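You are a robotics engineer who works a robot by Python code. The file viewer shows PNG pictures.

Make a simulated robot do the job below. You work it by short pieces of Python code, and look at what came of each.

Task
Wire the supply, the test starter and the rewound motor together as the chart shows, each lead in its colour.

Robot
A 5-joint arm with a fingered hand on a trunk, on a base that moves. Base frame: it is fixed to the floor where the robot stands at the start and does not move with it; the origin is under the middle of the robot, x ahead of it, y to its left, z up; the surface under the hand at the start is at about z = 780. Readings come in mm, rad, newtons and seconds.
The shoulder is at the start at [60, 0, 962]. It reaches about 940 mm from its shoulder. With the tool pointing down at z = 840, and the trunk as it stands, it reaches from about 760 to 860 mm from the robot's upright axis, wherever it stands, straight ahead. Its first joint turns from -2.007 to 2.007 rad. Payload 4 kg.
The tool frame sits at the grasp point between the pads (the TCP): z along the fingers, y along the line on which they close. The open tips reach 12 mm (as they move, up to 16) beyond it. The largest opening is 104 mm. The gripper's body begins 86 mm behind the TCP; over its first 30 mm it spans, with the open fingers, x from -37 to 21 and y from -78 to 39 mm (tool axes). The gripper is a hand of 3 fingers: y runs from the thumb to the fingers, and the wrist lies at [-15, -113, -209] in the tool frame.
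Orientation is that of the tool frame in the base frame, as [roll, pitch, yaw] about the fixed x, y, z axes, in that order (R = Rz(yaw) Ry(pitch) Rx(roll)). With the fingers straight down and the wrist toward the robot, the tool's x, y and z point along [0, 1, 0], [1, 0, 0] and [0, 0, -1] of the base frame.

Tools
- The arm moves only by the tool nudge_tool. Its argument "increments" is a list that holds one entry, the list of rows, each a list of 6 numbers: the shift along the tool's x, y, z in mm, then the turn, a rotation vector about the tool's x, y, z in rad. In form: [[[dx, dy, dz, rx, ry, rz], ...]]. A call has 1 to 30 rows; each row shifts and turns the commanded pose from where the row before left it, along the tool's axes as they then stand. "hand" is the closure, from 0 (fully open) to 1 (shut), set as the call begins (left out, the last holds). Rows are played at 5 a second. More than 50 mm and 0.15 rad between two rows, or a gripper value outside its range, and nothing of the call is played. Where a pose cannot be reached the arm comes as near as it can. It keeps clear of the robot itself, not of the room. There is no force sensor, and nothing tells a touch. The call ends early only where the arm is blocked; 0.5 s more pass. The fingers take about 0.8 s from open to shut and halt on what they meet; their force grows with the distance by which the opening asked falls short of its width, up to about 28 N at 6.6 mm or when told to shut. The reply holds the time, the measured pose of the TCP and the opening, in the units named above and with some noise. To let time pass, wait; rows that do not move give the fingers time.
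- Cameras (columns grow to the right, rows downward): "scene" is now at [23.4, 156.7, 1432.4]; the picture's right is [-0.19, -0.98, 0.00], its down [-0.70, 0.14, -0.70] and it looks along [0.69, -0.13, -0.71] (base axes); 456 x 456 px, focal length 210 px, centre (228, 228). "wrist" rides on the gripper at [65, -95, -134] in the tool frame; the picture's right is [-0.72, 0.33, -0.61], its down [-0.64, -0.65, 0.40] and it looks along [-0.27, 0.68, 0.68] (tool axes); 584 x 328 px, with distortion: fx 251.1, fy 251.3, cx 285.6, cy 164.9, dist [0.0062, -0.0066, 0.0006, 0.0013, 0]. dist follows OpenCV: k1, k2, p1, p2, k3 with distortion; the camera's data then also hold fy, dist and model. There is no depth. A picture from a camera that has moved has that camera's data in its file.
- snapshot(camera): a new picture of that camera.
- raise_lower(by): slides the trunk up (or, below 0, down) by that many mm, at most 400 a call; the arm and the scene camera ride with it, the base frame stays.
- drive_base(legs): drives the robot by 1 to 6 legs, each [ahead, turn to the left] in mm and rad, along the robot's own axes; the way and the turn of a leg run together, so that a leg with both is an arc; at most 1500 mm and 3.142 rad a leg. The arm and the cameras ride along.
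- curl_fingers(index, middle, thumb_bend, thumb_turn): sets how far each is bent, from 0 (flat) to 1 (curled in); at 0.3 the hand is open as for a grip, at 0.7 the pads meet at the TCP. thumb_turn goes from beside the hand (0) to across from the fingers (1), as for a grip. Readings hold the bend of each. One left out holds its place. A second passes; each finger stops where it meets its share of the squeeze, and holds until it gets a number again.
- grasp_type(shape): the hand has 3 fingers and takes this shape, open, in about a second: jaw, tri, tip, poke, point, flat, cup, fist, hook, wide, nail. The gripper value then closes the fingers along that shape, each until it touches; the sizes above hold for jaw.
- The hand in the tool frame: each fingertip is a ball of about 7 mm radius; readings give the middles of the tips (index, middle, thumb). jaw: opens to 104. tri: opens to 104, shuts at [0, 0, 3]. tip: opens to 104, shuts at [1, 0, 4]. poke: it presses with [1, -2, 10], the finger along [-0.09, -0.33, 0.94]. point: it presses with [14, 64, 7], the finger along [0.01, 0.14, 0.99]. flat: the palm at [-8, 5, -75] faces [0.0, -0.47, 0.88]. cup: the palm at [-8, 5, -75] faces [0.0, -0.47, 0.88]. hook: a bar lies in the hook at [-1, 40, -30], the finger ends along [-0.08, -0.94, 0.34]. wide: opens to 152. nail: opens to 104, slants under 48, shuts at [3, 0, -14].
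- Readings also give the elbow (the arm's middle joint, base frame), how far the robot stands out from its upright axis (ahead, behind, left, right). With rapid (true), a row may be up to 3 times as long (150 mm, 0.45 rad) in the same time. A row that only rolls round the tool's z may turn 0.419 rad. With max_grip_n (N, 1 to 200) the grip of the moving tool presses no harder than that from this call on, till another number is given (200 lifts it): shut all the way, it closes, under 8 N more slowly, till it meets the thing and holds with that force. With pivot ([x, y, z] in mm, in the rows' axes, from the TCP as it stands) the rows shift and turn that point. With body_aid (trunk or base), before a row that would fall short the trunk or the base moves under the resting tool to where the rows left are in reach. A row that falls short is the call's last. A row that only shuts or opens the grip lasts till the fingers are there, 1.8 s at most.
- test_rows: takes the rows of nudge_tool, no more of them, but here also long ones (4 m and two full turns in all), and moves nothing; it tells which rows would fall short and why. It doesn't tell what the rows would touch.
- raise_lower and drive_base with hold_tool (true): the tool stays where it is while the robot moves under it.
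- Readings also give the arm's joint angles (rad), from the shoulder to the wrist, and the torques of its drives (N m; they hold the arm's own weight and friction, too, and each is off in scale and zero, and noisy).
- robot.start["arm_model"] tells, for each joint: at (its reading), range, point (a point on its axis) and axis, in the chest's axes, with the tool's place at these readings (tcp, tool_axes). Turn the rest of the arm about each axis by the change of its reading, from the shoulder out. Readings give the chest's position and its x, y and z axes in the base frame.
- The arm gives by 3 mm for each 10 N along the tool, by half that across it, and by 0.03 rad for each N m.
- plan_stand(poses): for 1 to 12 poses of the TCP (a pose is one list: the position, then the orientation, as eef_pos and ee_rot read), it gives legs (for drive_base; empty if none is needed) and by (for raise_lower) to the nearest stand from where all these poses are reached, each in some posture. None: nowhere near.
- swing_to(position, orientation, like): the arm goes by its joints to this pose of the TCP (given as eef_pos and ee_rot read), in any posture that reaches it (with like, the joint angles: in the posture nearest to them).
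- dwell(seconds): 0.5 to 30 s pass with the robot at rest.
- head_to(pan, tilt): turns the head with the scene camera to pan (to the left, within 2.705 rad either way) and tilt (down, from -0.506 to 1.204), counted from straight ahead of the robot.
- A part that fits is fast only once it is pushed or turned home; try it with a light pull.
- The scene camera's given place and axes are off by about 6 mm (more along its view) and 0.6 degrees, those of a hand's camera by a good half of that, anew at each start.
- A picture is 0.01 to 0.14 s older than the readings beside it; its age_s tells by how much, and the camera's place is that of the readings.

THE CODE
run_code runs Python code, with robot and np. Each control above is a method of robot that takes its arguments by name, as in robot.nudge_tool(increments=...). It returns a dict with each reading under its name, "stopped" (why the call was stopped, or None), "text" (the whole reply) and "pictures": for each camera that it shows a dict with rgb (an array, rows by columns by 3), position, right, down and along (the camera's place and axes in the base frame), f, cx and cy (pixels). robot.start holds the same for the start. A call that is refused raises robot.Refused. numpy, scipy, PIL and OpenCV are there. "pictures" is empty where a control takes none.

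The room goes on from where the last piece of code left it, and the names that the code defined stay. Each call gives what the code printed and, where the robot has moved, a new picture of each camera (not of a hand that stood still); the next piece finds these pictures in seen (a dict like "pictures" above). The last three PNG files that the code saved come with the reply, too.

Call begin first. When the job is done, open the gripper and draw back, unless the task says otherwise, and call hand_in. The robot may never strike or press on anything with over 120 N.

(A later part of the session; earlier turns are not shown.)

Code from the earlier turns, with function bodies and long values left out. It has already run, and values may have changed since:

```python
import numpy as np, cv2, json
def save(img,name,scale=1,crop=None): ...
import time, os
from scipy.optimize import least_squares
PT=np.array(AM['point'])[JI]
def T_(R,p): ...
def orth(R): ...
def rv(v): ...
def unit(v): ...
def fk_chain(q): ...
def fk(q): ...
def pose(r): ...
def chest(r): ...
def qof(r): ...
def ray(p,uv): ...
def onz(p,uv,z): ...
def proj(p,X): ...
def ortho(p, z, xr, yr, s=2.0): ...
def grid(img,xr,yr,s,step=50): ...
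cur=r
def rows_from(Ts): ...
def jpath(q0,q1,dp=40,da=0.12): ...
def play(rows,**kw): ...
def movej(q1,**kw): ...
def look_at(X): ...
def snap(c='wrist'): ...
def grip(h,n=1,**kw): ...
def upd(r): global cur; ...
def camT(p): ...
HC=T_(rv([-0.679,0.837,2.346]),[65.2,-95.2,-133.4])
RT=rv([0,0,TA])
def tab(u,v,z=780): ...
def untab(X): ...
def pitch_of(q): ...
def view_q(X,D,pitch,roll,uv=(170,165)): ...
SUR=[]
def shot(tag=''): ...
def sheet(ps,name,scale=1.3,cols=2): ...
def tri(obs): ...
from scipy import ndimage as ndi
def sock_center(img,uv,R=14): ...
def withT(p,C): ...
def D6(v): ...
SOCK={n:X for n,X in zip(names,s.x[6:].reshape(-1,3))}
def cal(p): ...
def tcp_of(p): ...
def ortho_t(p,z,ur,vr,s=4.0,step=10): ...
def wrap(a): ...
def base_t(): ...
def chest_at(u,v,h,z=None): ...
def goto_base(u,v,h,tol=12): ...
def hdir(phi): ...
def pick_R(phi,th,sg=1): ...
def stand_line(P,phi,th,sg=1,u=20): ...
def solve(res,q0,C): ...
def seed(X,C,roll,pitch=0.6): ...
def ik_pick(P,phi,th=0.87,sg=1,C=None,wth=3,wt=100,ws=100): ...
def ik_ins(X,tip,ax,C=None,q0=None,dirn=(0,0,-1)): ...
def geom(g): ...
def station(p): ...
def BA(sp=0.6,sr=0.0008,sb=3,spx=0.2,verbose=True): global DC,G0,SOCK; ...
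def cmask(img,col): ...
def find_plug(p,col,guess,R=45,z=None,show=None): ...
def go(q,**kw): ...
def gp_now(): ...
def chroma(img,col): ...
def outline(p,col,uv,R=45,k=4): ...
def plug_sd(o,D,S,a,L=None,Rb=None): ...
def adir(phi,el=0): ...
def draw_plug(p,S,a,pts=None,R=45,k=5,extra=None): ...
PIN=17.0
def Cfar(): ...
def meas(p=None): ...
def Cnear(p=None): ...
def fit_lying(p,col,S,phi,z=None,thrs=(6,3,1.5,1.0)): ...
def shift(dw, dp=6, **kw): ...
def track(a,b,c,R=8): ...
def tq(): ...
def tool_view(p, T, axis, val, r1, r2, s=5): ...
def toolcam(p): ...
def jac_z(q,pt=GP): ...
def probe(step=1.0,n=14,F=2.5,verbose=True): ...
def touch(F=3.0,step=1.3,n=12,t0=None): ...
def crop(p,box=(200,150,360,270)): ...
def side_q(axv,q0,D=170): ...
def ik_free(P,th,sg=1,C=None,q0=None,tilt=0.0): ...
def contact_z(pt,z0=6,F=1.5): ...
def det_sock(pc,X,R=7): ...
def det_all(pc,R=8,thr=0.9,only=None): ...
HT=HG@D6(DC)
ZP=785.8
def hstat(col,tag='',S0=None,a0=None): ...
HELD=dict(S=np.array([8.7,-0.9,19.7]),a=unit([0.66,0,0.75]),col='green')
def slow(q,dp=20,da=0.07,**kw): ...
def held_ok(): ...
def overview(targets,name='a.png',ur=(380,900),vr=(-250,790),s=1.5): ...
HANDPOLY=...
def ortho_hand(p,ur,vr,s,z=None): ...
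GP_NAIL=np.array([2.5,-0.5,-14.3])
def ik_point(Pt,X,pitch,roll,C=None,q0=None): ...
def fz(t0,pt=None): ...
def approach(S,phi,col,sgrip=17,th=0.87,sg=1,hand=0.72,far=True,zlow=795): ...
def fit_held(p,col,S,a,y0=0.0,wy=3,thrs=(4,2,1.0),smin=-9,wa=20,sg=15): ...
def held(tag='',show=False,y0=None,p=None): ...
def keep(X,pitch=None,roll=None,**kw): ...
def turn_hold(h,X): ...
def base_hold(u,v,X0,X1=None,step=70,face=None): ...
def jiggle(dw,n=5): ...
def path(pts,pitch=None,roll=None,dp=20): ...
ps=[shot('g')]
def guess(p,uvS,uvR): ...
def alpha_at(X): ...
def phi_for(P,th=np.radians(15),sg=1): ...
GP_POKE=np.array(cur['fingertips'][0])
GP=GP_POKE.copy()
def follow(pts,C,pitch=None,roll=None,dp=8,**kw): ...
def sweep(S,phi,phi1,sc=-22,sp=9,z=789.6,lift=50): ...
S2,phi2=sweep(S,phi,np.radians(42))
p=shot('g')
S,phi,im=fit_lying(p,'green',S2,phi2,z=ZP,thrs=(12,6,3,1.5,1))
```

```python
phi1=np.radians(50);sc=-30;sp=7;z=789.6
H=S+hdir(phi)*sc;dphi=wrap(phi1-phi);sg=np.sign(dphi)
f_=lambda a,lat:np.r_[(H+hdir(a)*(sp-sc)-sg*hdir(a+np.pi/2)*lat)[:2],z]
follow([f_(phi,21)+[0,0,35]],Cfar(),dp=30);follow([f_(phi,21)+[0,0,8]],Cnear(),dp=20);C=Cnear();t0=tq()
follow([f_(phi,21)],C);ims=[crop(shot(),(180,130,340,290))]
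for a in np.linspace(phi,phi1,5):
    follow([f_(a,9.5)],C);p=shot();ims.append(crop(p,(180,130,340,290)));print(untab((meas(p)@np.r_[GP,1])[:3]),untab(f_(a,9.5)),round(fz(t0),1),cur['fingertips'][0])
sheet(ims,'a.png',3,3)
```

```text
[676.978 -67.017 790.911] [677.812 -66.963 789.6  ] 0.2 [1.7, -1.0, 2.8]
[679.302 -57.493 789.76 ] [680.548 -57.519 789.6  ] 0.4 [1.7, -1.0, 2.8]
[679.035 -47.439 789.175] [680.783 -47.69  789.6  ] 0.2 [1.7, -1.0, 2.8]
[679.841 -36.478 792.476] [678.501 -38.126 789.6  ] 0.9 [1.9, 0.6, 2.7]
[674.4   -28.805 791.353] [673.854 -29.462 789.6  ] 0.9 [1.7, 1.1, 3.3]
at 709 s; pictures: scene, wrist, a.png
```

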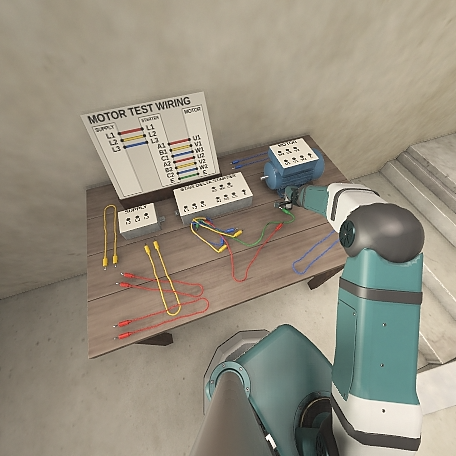

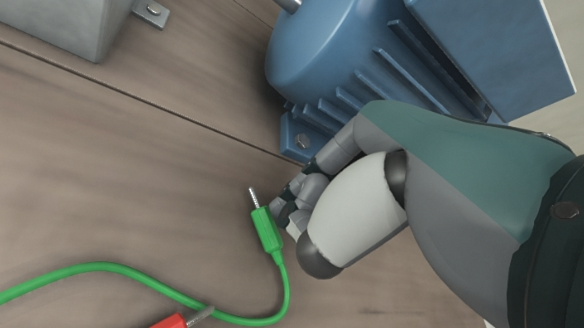

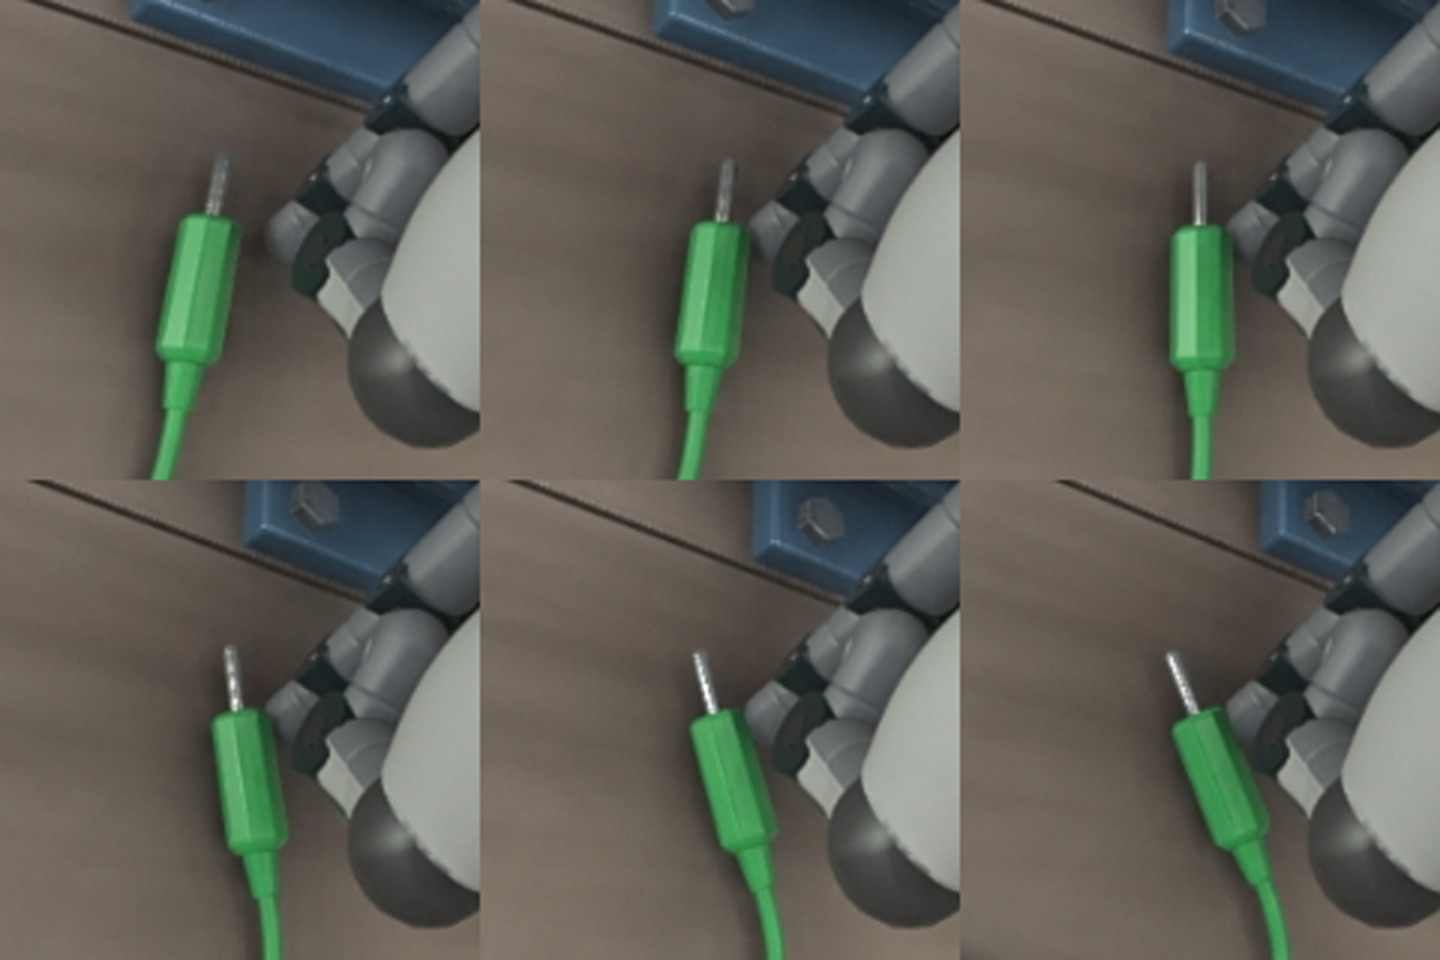

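```python
GP_POKE=np.array([1.7,-0.5,3.0]);GP=GP_POKE.copy()
def push_step(S,phi,col,dphi,C,sc=-45,sp=0,z=789.8,lat=12.5):
    sg=np.sign(dphi);H=S+hdir(phi)*sc
    f=lambda a,l:np.r_[(H+hdir(a)*(sp-sc)-sg*hdir(a+np.pi/2)*l)[:2],z]
    follow([f(phi,lat+1),f(phi+dphi/2,lat),f(phi+dphi,lat)],C)
    p=shot();S,phi,im=fit_lying(p,col,H-hdir(phi+dphi*0.7)*sc,phi+dphi*0.7,z=ZP,thrs=(8,4,2,1))
    return S,phi,im
S,phi=guess(SUR[-1],(261,207),(273,252));S,phi,im=fit_lying(SUR[-1],'green',S,phi,z=ZP)
ims=[im]
for k in range(4):
    S,phi,im=push_step(S,phi,'green',0.3,C);ims.append(im)
    if phi>np.radians(62): break
X=gp_now();follow([X-hdir(phi+np.pi/2)*12,X-hdir(phi+np.pi/2)*25+[0,0,40]],C)
p=shot();S,phi,im=fit_lying(p,'green',S,phi,z=ZP,thrs=(12,8,4,2,1));ims.append(im)
sheet(ims,'a.png',0.8,6)
```

```text
fit green [667.825 -13.285 785.8  ] phi 29.4 n 157 rms 0.21
fit green [662.08   -2.128 785.8  ] phi 39.8 n 151 rms 0.20
fit green [655.379   9.677 785.8  ] phi 48.9 n 134 rms 0.30
fit green [647.756  20.192 785.8  ] phi 51.3 n 86 rms 0.45
fit green [636.799  30.678 785.8  ] phi 76.6 n 80 rms 0.20
Traceback (most recent call last):
  File "code67", line 15, in <module>
    p=shot();S,phi,im=fit_lying(p,'green',S,phi,z=ZP,thrs=(12,8,4,2,1));ims.append(im)
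                      ~~~~~~~~~^^^^^^^^^^^^^^^^^^^^^^^^^^^^^^^^^^^^^^^^
  File "code24", line 17, in fit_lying
    u=pts[(np.abs(sd)<thr)&(s_>-36)];D=ray(p,u)
                                       ~~~^^^^^
  File "code3", line 30, in ray
    n=cv2.undistortPoints(uv.reshape(-1,1,2),K,np.array(p.get('dist',np.zeros(5)),float)).reshape(-1,2)
      ~~~~~~~~~~~~~~~~~~~^^^^^^^^^^^^^^^^^^^^^^^^^^^^^^^^^^^^^^^^^^^^^^^^^^^^^^^^^^^^^^^^
cv2.error: OpenCV(4.12.0) /io/opencv/modules/calib3d/src/undistort.dispatch.cpp:347: error: (-215:Assertion failed) CV_IS_MAT(_src) && CV_IS_MAT(_dst) && (_src->rows == 1 || _src->cols == 1) && (_dst->rows == 1 || _dst->cols == 1) && _src->cols + _src->rows - 1 == _dst->rows + _dst->cols - 1 && (CV_MAT_TYPE(_src->type) == CV_32FC2 || CV_MAT_TYPE(_src->type) == CV_64FC2) && (CV_MAT_TYPE(_dst->type) == CV_32FC2 || CV_MAT_TYPE(_dst->type) == CV_64FC2) in function 'cvUndistortPointsInternal'
at 716 s; pictures: scene, wrist
```

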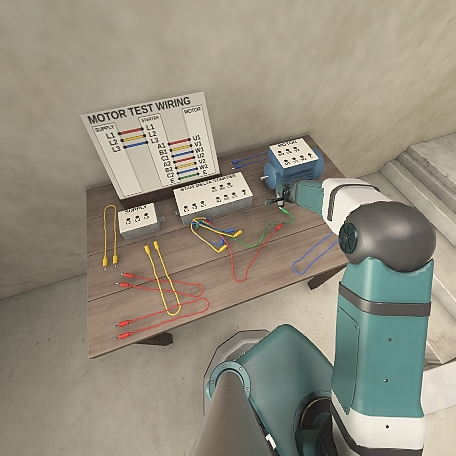

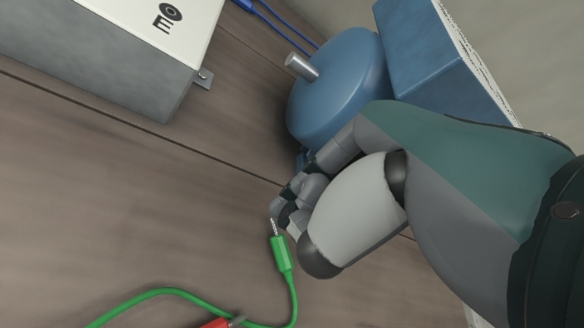

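```python
def ray(p,uv):
    uv=np.atleast_2d(np.array(uv,float))
    if uv.size==0: raise ValueError('no outline points')
    K=np.array([[p['f'],0,p['cx']],[0,p.get('fy',p['f']),p['cy']],[0,0,1]])
    n=cv2.undistortPoints(uv.reshape(-1,1,2),K,np.array(p.get('dist',np.zeros(5)),float)).reshape(-1,2)
    d=n[:,:1]*p['right']+n[:,1:]*p['down']+p['along']
    return d/np.linalg.norm(d,axis=1)[:,None]
S,phi=guess(SUR[-1],(277,236),(286,271));S,phi,im=fit_lying(SUR[-1],'green',S,phi,z=ZP)
shift([0,0,50],dp=20);upd(robot.grasp_type(shape='nail'));GP=GP_NAIL.copy();grip(0.8,3)
def ik_grab(P,phi,sg=1,thmax=24,thmin=-12,C=None):
    C=Cfar() if C is None else C
    q,info=ik_pick(P,phi,0.2,sg,C=C,wth=0.5)
    th=np.clip(info['th'],thmin,thmax)
    q=ik_free(P,np.radians(th),sg,C=C);R=(C@fk(q))[:3,:3]
    return q,dict(th=th,skew=round(np.degrees(np.arcsin(R[:,1]@hdir(phi))),1),err=round(np.linalg.norm((C@fk(q)@np.r_[GP,1])[:3]-P),1))
def grab(S,phi,col,sgrip=16,sg=1,thmax=24,thmin=-12,far=True,hand=0.8,F=3.0,view=True):
    ik=lambda P,C=None:ik_grab(P,phi,sg,thmax,thmin,C)
    P=S-hdir(phi)*sgrip
    if far: go(ik(P+[0,0,110]-hdir(phi)*35*sg)[0],hand=hand)
    if view:
        go(ik(P+[0,0,42]-hdir(phi)*35*sg)[0],hand=hand)
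        p=shot('pick');S,phi,im=fit_lying(p,col,S,phi,z=ZP);P=S-hdir(phi)*sgrip
    go(ik(P+[0,0,28],Cnear())[0],hand=hand);t0=tq()
    q,info=ik(np.r_[P[:2],793],Cnear());print(info);slow(q,dp=12)
    if fz(t0)<F: touch(F,t0=t0)
    else: print('early touch',fz(t0),gp_now()[2])
    ims=[crop(shot(),(225,145,345,265))]
    grip(1.0,8,max_grip_n=5);w5=cur['width'];shift([0,0,6],dp=6)
    T=pose(cur);HELD.update(col=col,S=(np.linalg.inv(T)@np.r_[S+[0,0,5],1])[:3],a=T[:3,:3].T@hdir(phi))
    for Fg in [12,200]: grip(1.0,3,max_grip_n=Fg)
    shift([0,0,12],dp=6);print('w',w5,cur['width'],cur['fingertips'])
    ims.append(crop(shot(),(225,145,345,265)))
    return S,phi,ims
S,phi,ims=grab(S,phi,'green',far=False)
im=held('got');save(np.hstack([cv2.resize(i,(450,450),interpolation=cv2.INTER_CUBIC) for i in ims]+[im]),'a.png')
```

```text
fit green [667.976 -13.096 785.8  ] phi 26.1 n 130 rms 0.20
fit green [666.284 -10.764 785.8  ] phi 25.9 n 127 rms 0.19
{'th': np.float64(24.0), 'skew': np.float64(9.5), 'err': np.float64(0.0)}
touch z 787.8 F 3.3
w 10.1 6.5 [[5.5, 8.8, -13.8], [-8.9, -3.4, -58.9], [3.5, -12.5, -16.1]]
got w 6.5 S [16.731 -1.422 -5.745] th 22.0 ay 0.4 tip [679.999   4.19  801.851] off-vert 91.9
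at 731 s; pictures: scene, wrist, a.png
```

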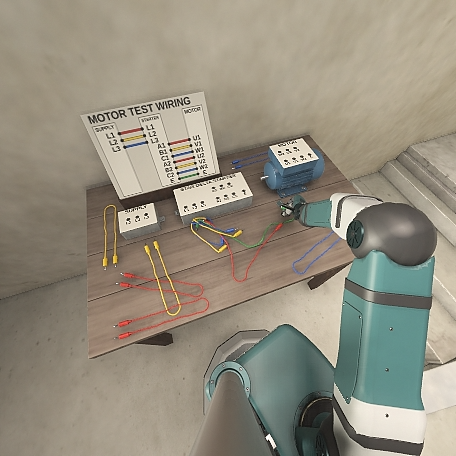

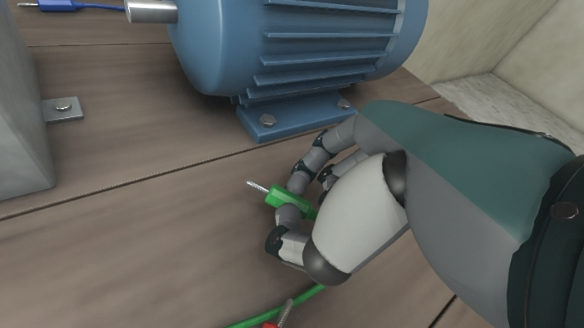

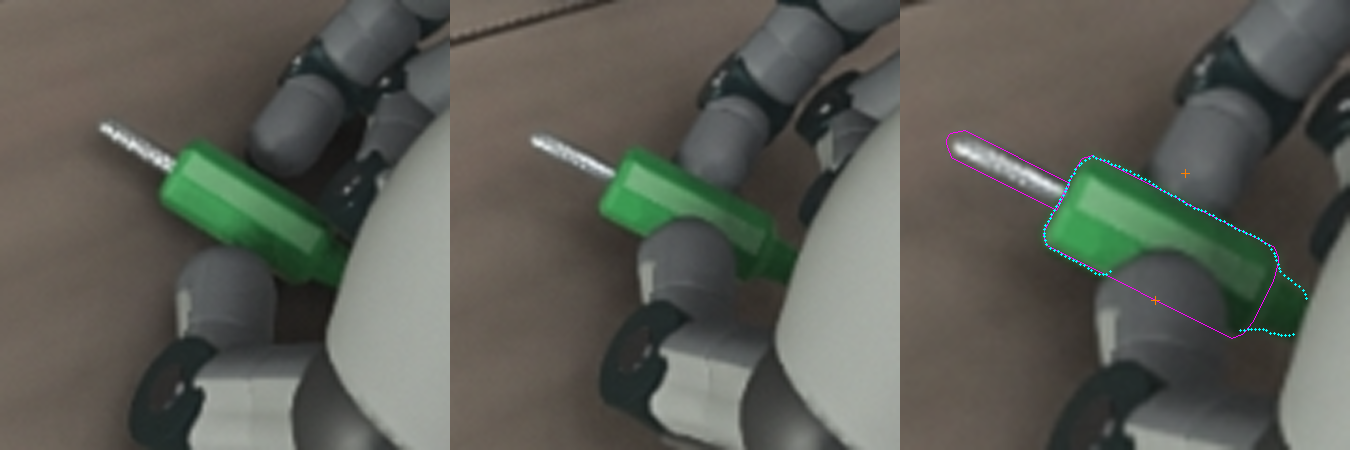

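```python
def tipT(): return HELD['S']+PIN*HELD['a']
def to_upright(X,n=3,C=None):
    q0=qof(cur);q1,e=ik_ins(X,tipT(),HELD['a'],C=Cfar() if C is None else C)
    if e>1: print('ins short',e)
    slow(q1);return q1
shift([0,0,70],dp=15);path([tab(660,100,930)]);held('a')
to_upright(SOCK['E']+RT@[-70,0,70]);upd(robot.dwell(seconds=0.5));ims=[held('b')]
to_upright(SOCK['E']+RT@[0,0,45]);upd(robot.dwell(seconds=0.5));ims.append(held('c'))
print(qof(cur),untab((pose(cur)@HC)[:3,3]))
sheet(ims,'a.png')
look_at(SOCK['E']);save(snap('scene')['rgb'],'b.png',7,(170,170,290,270))
```

```text
a w 6.1 S [16.606 -1.581 -6.36 ] th 15.0 ay -0.4 tip [682.577 122.906 932.382] off-vert 99.1
b w 6.1 S [16.292 -1.369 -6.417] th 14.3 ay 0.3 tip [697.909 128.819 920.873] off-vert 1.2
c w 6.1 S [16.41  -1.449 -6.48 ] th 13.7 ay 0.1 tip [766.805 128.827 895.869] off-vert 0.8
[-1.218  0.815  1.726 -0.768 -1.422] [604.911 158.464 898.579]
at 746 s; pictures: scene, wrist, a.png, b.png
```

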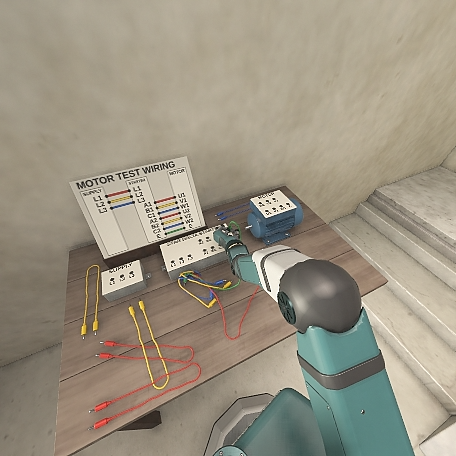

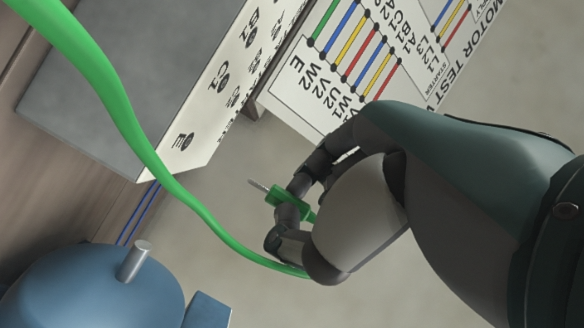

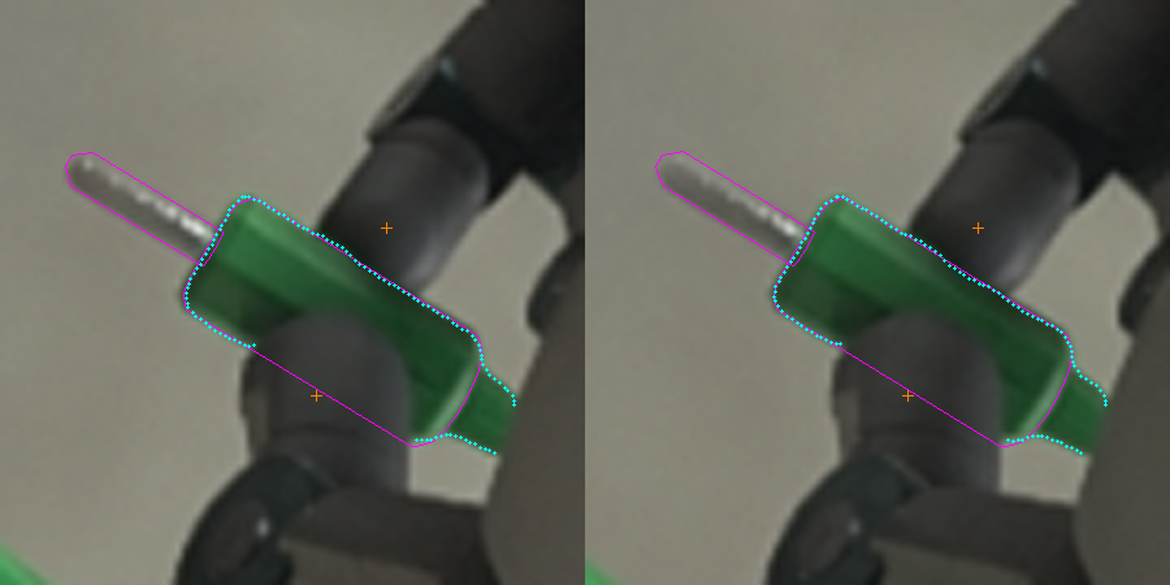

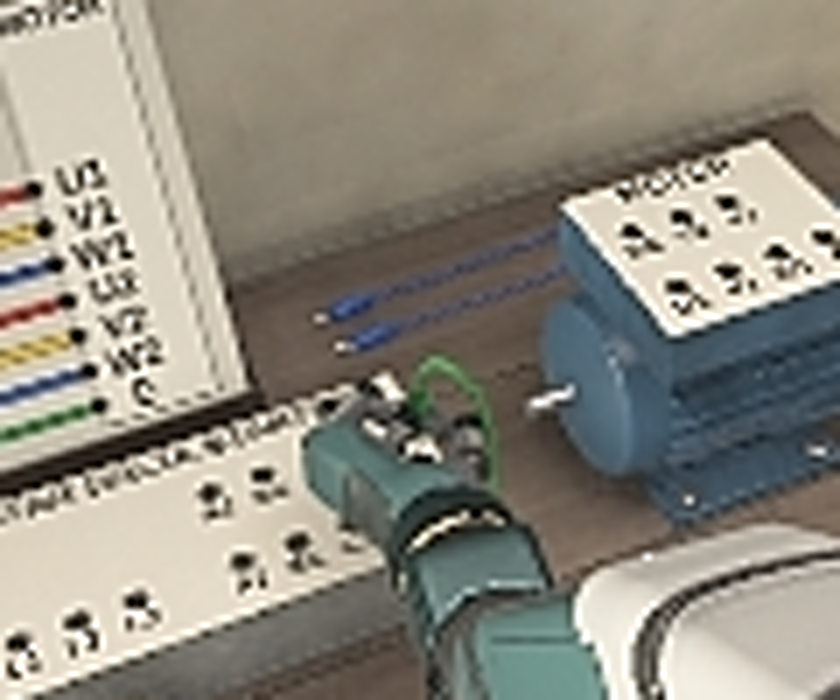

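```python
def wD(v,C):
    # world-frame small motion about camera centre
    return T_(rv(v[3:6])@C[:3,:3],C[:3,3]+v[:3])
def pnp(p,dets,sp=1.5,sr=0.001):
    pc=cal(p);C=camT(pc);X=[SOCK[n] for n in dets];U=np.array([d[0] for d in dets.values()])
    s=least_squares(lambda v:np.r_[((proj(withT(pc,wD(v,C)),X)-U)/0.08).ravel(),v[:3]/sp,v[3:]/sr],np.zeros(6),loss='soft_l1',x_scale=[1,1,1,.003,.003,.003])
    return withT(pc,wD(s.x,C)),s.x
PL={'st':dict(z=untab(SOCK['E'])[2],ur=(725,885),vr=(90,412),src=[7,8,6,5,27,30]),'mo':dict(z=untab(SOCK['mE'])[2],ur=(725,875),vr=(-175,-5),src=[1,2,3,4])}
TS=4
def make_tex(k):
    d=PL[k];ims=[]
    for i in d['src']:
        p=SUR[i];pc,v=pnp(p,det_all(cal(p)))
        pc['rgb']=np.maximum(p['rgb'],1).copy();cv2.fillPoly(pc['rgb'],[HANDPOLY],(0,0,0))
        im=ortho_t(pc,d['z'],d['ur'],d['vr'],TS,0).astype(np.float32).mean(2)
        bad=ndi.binary_dilation(im<0.5,iterations=6)
        bg=cv2.GaussianBlur(cv2.morphologyEx(cv2.GaussianBlur(im,(0,0),2),cv2.MORPH_CLOSE,np.ones((75,75),np.uint8)),(0,0),3)
        r_=im/np.maximum(bg,1);r_[bad]=np.nan;im[bad]=np.nan;ims.append((r_,im))
    d['tex']=np.nan_to_num(np.nanmedian([a for a,b in ims],0),nan=1.0).astype(np.float32);d['raw']=np.nan_to_num(np.nanmedian([b for a,b in ims],0))
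import warnings;warnings.filterwarnings('ignore')
for k in PL: make_tex(k)
out=[]
for k,d in PL.items():
    out.append(grid(np.repeat(d['raw'][...,None],3,2).astype(np.uint8),d['ur'],d['vr'],TS,20))
save(np.hstack([out[0][:600],out[1]]),'a.png',0.9)
```

```text
at 746 s; pictures: a.png
```

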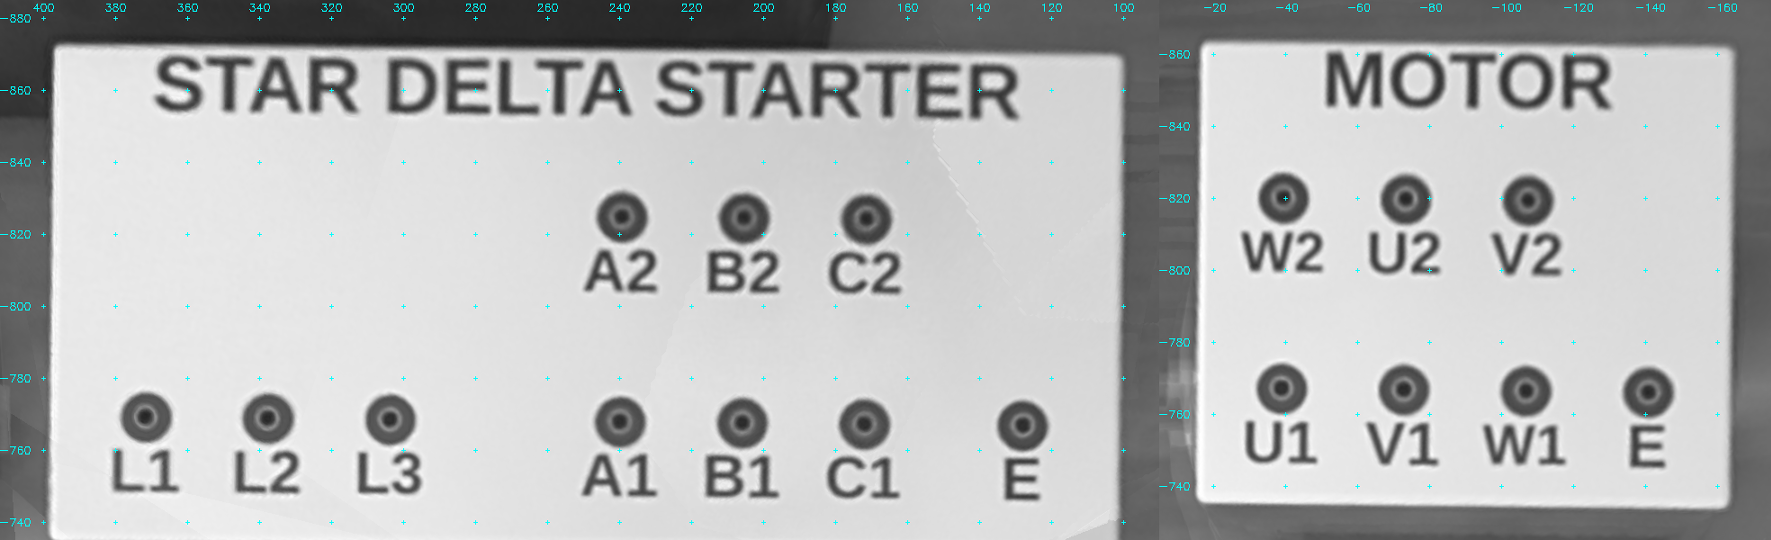

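```python
PL['st']['box']=(737,868,104,395);PL['mo']['box']=(738,861,-160,-19)
def plate_of(n): return 'mo' if n[0]=='m' else ('su' if n[0]=='s' else 'st')
def register(p,k,off0=np.zeros(3),near=None,show=False,sp=2.5):
    d=PL[k];pc=cal(p);C=camT(pc);C[:3,3]+=off0;K=3
    u0,u1,v0,v1=d['box']
    if near is not None:
        g=untab(near);v0=max(v0,g[1]-120);v1=min(v1,g[1]+170)
    poly=np.array([tab(u,v,d['z']) for u,v in [(u0,v0),(u0,v1),(u1,v1),(u1,v0)]])
    edge=np.concatenate([np.linspace(poly[i],poly[(i+1)%4],30) for i in range(4)])
    dd=edge-C[:3,3];edge=edge[(dd@C[:3,2])>0.35*np.linalg.norm(dd,axis=1)]
    m=np.zeros((328,584),np.uint8);cv2.fillConvexPoly(m,cv2.convexHull(np.round(proj(withT(pc,C),edge)).astype(np.int32)),1)
    m=cv2.erode(m,np.ones((3,3),np.uint8));cv2.fillPoly(m,[HANDPOLY],0)
    col=np.zeros_like(m,bool)
    for c in ['red','green','blue','yellow']: col|=cmask(p['rgb'],c)
    m=(m>0)&~ndi.binary_dilation(col,iterations=3)
    if m.sum()<200: return None
    ys,xs=np.nonzero(m);x0,x1,y0,y1=max(xs.min()-5,0),min(xs.max()+6,584),max(ys.min()-5,0),min(ys.max()+6,328)
    gx,gy=np.meshgrid((np.arange((x1-x0)*K)+0.5)/K-0.5+x0,(np.arange((y1-y0)*K)+0.5)/K-0.5+y0)
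    Dc=ray(withT(pc,np.eye(4)),np.stack([gx.ravel(),gy.ravel()],1)).astype(np.float32)
    g=p['rgb'].astype(np.float32).mean(2)
    bg=cv2.GaussianBlur(cv2.morphologyEx(np.where(m,g,0).astype(np.float32),cv2.MORPH_DILATE,np.ones((15,15),np.uint8)),(0,0),0.1)
    w=((g>0.9*bg)&m).astype(np.float32);bg=cv2.GaussianBlur(g*w,(0,0),8)/np.maximum(cv2.GaussianBlur(w,(0,0),8),1e-6)
    I=np.where(m,g/np.maximum(bg,1),1)[y0:y1,x0:x1].astype(np.float32);M=m[y0:y1,x0:x1];Mf=M.astype(np.float32)
    def render(v):
        Cv=wD(v,C);D=Dc@(RT.T@Cv[:3,:3]).T.astype(np.float32);o=untab(Cv[:3,3])
        t=(d['z']-o[2])/np.minimum(D[:,2],-1e-4)
        U=o[0]+D[:,0]*t;V=o[1]+D[:,1]*t
        mx=((d['vr'][1]-V)*TS).reshape(gx.shape).astype(np.float32);my=((d['ur'][1]-U)*TS).reshape(gx.shape).astype(np.float32)
        r_=cv2.remap(d['texm'],mx,my,cv2.INTER_LINEAR,borderMode=cv2.BORDER_CONSTANT,borderValue=1)
        return cv2.resize(r_,(x1-x0,y1-y0),interpolation=cv2.INTER_AREA)
    v=np.zeros(6)
    for sig in [3.0,1.2,0.5]:
        B=lambda a:cv2.GaussianBlur((a-1)*Mf,(0,0),sig)[M]
        Ib=B(I)
        def f(v):
            R_=B(render(v));gn=np.clip(R_@Ib/max(R_@R_,1e-9),0.7,1.5)
            return np.r_[(gn*R_-Ib)/0.12/max(1,sig),v[:3]/sp,v[3:]/0.001]
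        def J(v):
            f0=f(v);st=[0.15]*3+[0.0008]*3
            return np.stack([(f(v+np.eye(6)[i]*st[i])-f0)/st[i] for i in range(6)],1)
        s=least_squares(f,v,J,loss='soft_l1',f_scale=0.7,x_scale=[1,1,1,.003,.003,.003],max_nfev=8);v=s.x
    R_=render(v);cc=np.corrcoef(R_[M],I[M])[0,1]
    Cv=wD(v,C);out=dict(pc=withT(pc,Cv),T=Cv@np.linalg.inv(HT),off=v[:3]+off0,rot=v[3:],cc=cc,n=int(M.sum()))
    if show: out['im']=np.clip(np.stack([I,R_,R_],2)*220*(0.5+0.5*Mf[...,None]),0,255).astype(np.uint8)
    return out
def prep_tex(k):
    d=PL[k];t=d['tex'].copy();u0,u1,v0,v1=d['box']
    U,V=np.meshgrid(d['ur'][1]-np.arange(t.shape[0])/TS,d['vr'][1]-np.arange(t.shape[1])/TS,indexing='ij')
    t[(U<u0)|(U>u1+1.5)|(V<v0)|(V>v1)]=1;d['texm']=np.minimum(t/0.98,1.0).astype(np.float32)
for k in PL: prep_tex(k)
t=time.time();p=SUR[-1];g=register(p,'st',near=SOCK['E'],show=True);print(time.time()-t,untab(g['off']),g['rot']*1e3,g['cc'],g['n'])
print(untab((g['T']@np.r_[tipT(),1])[:3]-SOCK['E']))
save(g['im'],'a.png',4)
```

```text
1.1345031261444092 [-1.771 -0.172 -0.043] [-0.054 -2.401  0.188] 0.9698122649751272 8696
[-1.59  -0.094 45.109]
at 746 s; pictures: a.png
```

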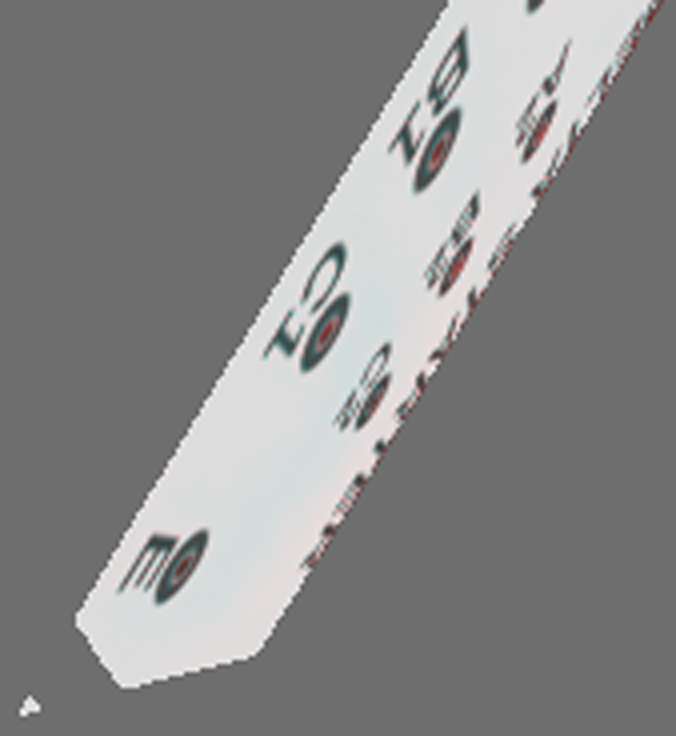

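```python
def move_tip(dw,upright=False,dp=8,T=None):
    q0=qof(cur);C=chest(cur);F=C@fk(q0);X=(F@np.r_[tipT(),1])[:3]+dw
    a0=F[:3,:3]@HELD['a']
    dirn=np.array([0,0,-1.]) if upright else a0
    q,e=ik_ins(X,tipT(),HELD['a'],C=C,q0=q0,dirn=dirn)
    if e>0.5: print('move_tip short',round(e,1))
    return play(jpath(q0,q,dp=dp,da=0.04))
def sense(n,tag='',reg=True):
    upd(robot.dwell(seconds=0.5));p=shot(tag);held(tag,p=p)
    g=register(p,plate_of(n),near=SOCK[n],off0=HELD.get('off',np.zeros(3))) if reg else None
    if g is not None and g['cc']>0.7: T=g['T'];HELD['off']=g['off']*0.7;info='cc %.2f n %d off %s'%(g['cc'],g['n'],untab(g['off']))
    else: T=meas(p);T[:3,3]+=HELD.get('off',np.zeros(3));info='no reg'
    e=(T@np.r_[tipT(),1])[:3]-SOCK[n];HELD['T']=T
    print('   err',untab(e),info);return e
e=sense('E','45');move_tip(np.array([0,0,22])-e,True)
e=sense('E','22');move_tip(np.array([0,0,5])-e)
e=sense('E','5');t0=tq()
ims=[crop(SUR[-1],(190,120,330,240))]
for k in range(9):
    move_tip(np.array([0,0,-1.2]));f_=fz(t0,tipT());print(k,round(f_,1),untab((meas()@np.r_[tipT(),1])[:3]-SOCK['E']))
    if f_>1.8: break
ims.append(crop(shot(),(190,120,330,240)));held('touch')
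sheet(ims,'a.png',6)
```

```text
45 w 6.1 S [16.433 -1.528 -6.574] th 13.0 ay -0.3 tip [766.399 128.863 895.879] off-vert 1.6
   err [-1.974 -0.055 45.147] cc 0.97 n 8693 off [-1.703 -0.161 -0.007]
22 w 6.1 S [16.443 -1.532 -6.546] th 13.1 ay -0.2 tip [766.379 128.852 872.445] off-vert 0.3
   err [-0.692  0.688 21.796] cc 0.92 n 3668 off [ 0.133 -0.287 -0.061]
5 w 6.1 S [16.497 -1.33  -6.221] th 14.5 ay 0.6 tip [768.823 128.057 855.855] off-vert 1.8
   err [ 2.136 -0.165  5.285] no reg
0 0.1 [2.138 0.07  5.236]
1 -0.2 [ 2.224 -0.022  1.794]
2 -0.1 [ 1.796 -0.168  0.923]
3 0.2 [ 1.145 -1.069  0.563]
4 1.5 [ 1.217 -0.229 -0.76 ]
5 1.4 [ 1.14  -0.151 -0.814]
6 0.1 [ 1.521  0.788 -4.211]
7 0.9 [ 1.97   0.868 -4.924]
8 2.1 [ 2.281  1.253 -5.287]
touch w 5.5 S [15.759 -1.34  -5.8  ] th 15.3 ay 0.5 tip [769.601 128.688 845.877] off-vert 2.6
at 754 s; pictures: scene, wrist, a.png
```

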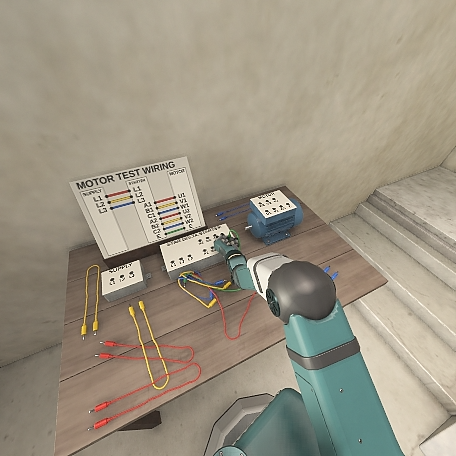

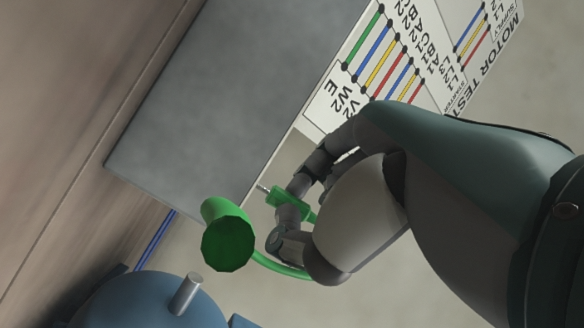

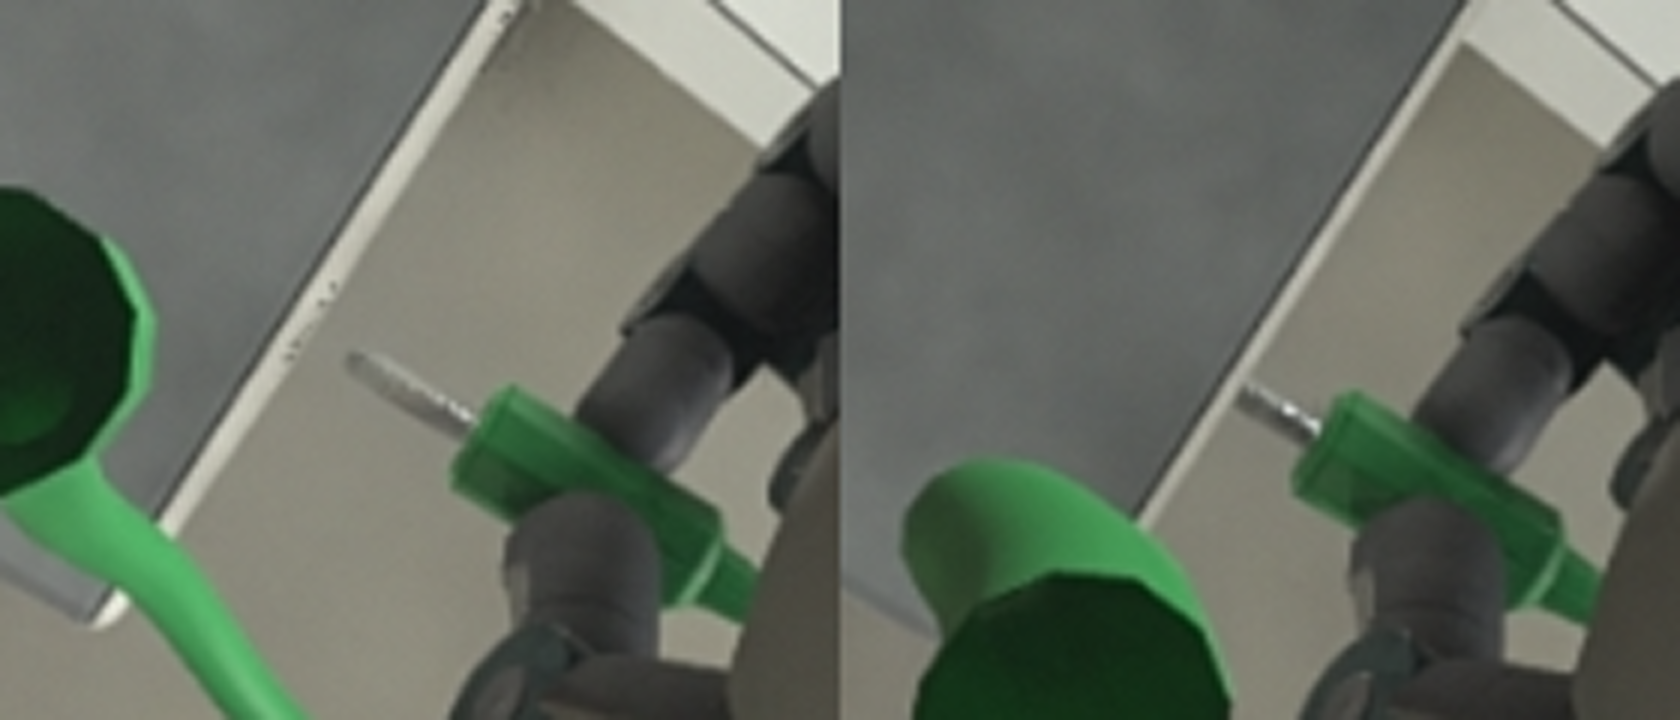

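```python
ims=[]
for k in range(14):
    move_tip(np.array([0,0,-1.5]));f_=fz(t0,tipT());p=shot()
    try:
        S1,a1,im=fit_held(p,'green',HELD['S'],HELD['a'],y0=-1.5,smin=-36,thrs=(3,1.5,0.8));HELD.update(S=S1,a=a1)
    except Exception as ex: print(ex)
    e=(meas(p)@np.r_[tipT(),1])[:3]-SOCK['E']
    print(k,'F',round(f_,1),untab(e),HELD['S'],'th %.1f'%np.degrees(np.arctan2(HELD['a'][2],HELD['a'][0])),cur['width'],tq()-t0)
    ims.append(crop(p,(225,150,335,240)))
    if f_>13 or not held_ok(): break
sheet(ims[-4:],'a.png',4,4)
```

```text
0 F 2.8 [ 1.81  -0.028 -6.113] [15.719 -1.247 -5.996] th 15.0 4.2 [-0.21  2.56  0.63  0.62  0.12]
1 F 2.2 [ 1.725 -0.743 -7.847] [15.84  -1.242 -6.134] th 14.8 4.1 [1.14 2.04 1.13 0.42 0.02]
2 F 2.6 [ 1.704  0.071 -8.968] [15.787 -1.236 -6.036] th 14.9 4.1 [-0.07  2.69  1.    0.52  0.05]
3 F 4.0 [ 2.651  0.029 -9.754] [15.825 -1.276 -5.996] th 15.2 4.1 [0.09 3.09 1.8  0.87 0.1 ]
4 F 5.2 [  3.059   0.577 -10.567] [15.441 -1.34  -6.038] th 15.4 4.0 [0.23 4.21 2.17 1.13 0.09]
5 F 7.5 [  5.773  -0.629 -10.943] [14.753 -0.223 -4.794] th 19.1 3.6 [0.32 5.54 3.06 1.67 0.14]
6 F 8.2 [  3.882  -0.835 -11.834] [14.509 -0.999 -5.625] th 17.5 3.6 [1.53 6.51 3.8  1.79 0.12]
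7 F 10.0 [  3.028  -1.017 -12.22 ] [14.299 -1.186 -6.017] th 16.5 3.6 [2.04 7.66 4.3  2.2  0.18]
8 F 7.9 [-11.472   2.283 -10.415] [ 12.808  -5.302 -12.27 ] th -6.2 3.5 [2.2  5.89 3.36 1.76 0.04]
9 F 8.8 [-17.436   3.289  -8.111] [ 10.925  -6.67  -14.653] th -15.0 3.5 [1.75 6.04 4.37 1.78 0.1 ]
10 F 10.3 [-18.149   1.838  -6.167] [  9.998  -7.297 -15.318] th -17.8 3.6 [2.19 7.32 4.17 2.1  0.05]
11 F 12.9 [-19.166   2.393  -4.315] [  8.901  -7.708 -16.107] th -20.9 3.6 [2.18 9.24 5.01 2.62 0.21]
12 F 14.8 [-19.43    2.191  -4.023] [  8.519  -7.888 -16.176] th -21.5 3.6 [ 1.66 10.12  5.69  3.03  0.22]
at 761 s; pictures: scene, wrist, a.png
```

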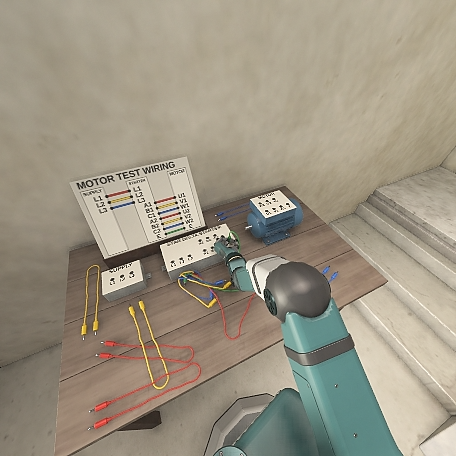

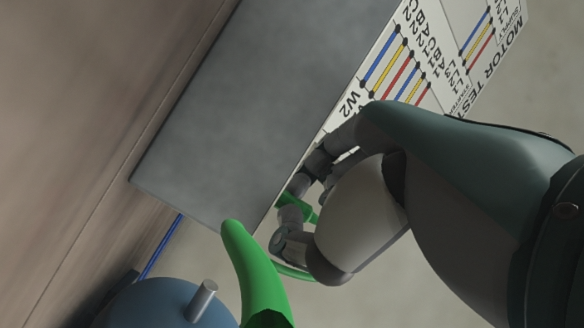

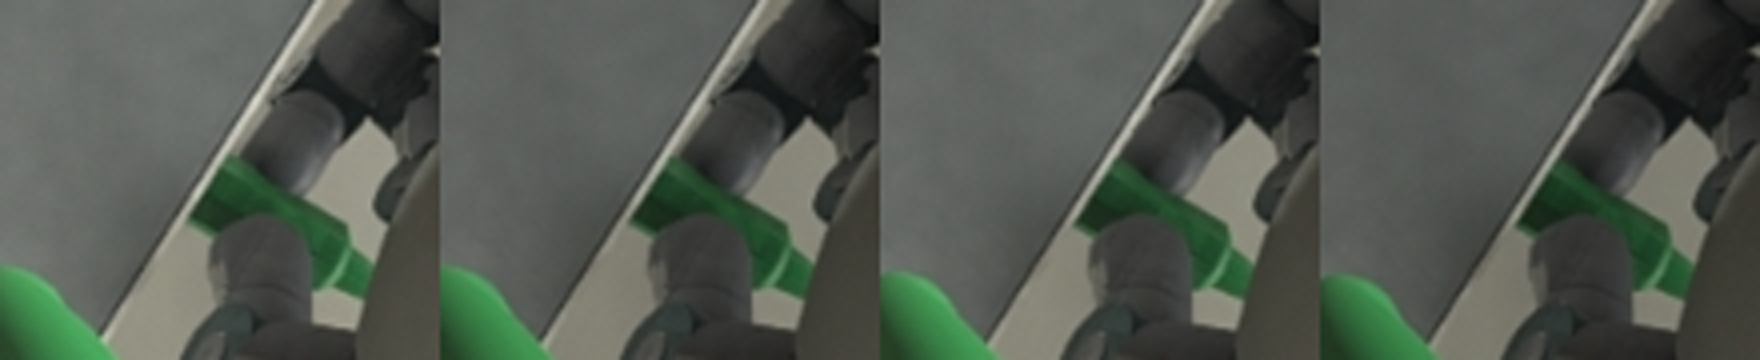

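```python
HELD.update(S=np.array([14.3,-1.2,-6.0]),a=unit([np.cos(.27),0,np.sin(.27)]))
for k in range(8):
    move_tip(np.array([0,0,1.8]));f_=fz(t0,tipT());print(round(f_,1),untab((meas()@np.r_[tipT(),1])[:3]-SOCK['E']))
    if f_<1.0: break
grip(0.8,4);ims=[crop(shot(),(215,130,365,280))]
T=pose(cur);w=T[:3,2].copy();w[2]=0;w=unit(w)
shift(-w*22+[0,0,3],dp=8);ims.append(crop(shot(),(215,130,365,280)))
shift(-w*10+[0,0,25],dp=10);ims.append(crop(shot(),(170,110,320,260)))
p=SUR[-1];g=register(p,'st',near=SOCK['E']);print(g['cc'],untab(g['off']))
ims=[cv2.resize(i,(450,450),interpolation=cv2.INTER_CUBIC) for i in ims]+[draw_plug(g['pc'],SOCK['E'],np.array([0,0,-1.]),k=5)]
sheet(ims,'a.png',1,4)
```

```text
11.2 [  3.393  -0.533 -15.871]
8.9 [  2.641  -0.939 -16.083]
6.1 [  2.389  -1.107 -16.272]
4.6 [  2.393  -1.049 -16.066]
-0.5 [  2.104  -0.31  -15.49 ]
0.8292602883388724 [ 0.417 -0.102 -0.01 ]
at 767 s; pictures: scene, wrist, a.png
```

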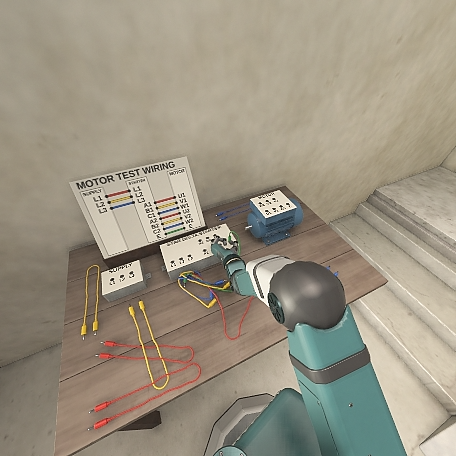

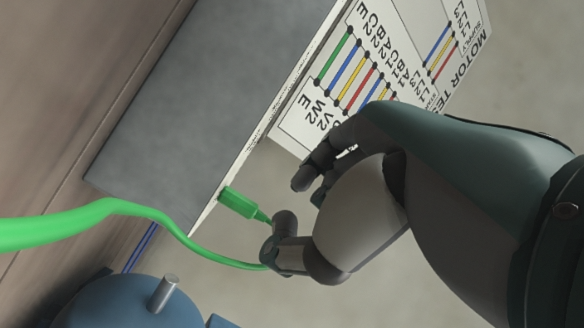

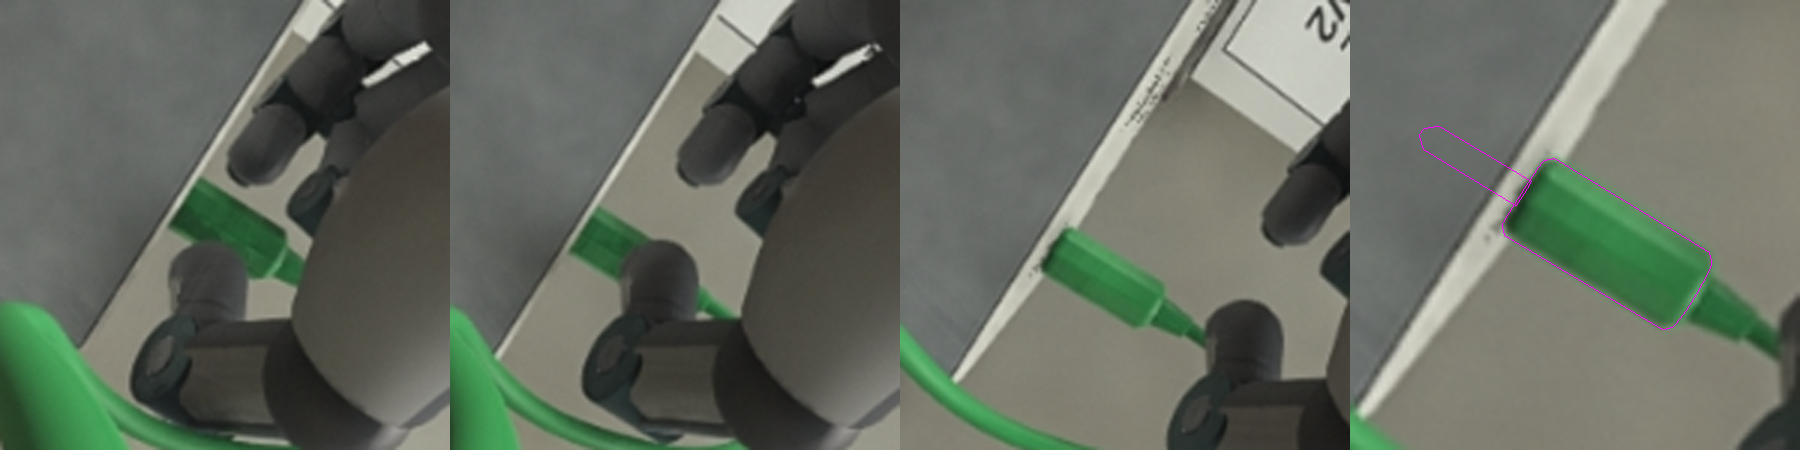

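```python
shift(-w*25+[0,0,10],dp=12);shift([0,0,110],dp=25)
DONE={'E':'green'}
go(view_q(tab(660,250,800),360,1.1,-0.2,(150,165))[0]);p=shot('ov')
save(p['rgb'],'a.png',3,(0,0,400,328))
look_at(tab(650,200,830));save(snap('scene')['rgb'],'b.png',6,(140,170,330,300))
```

```text
at 773 s; pictures: scene, wrist, a.png, b.png
```

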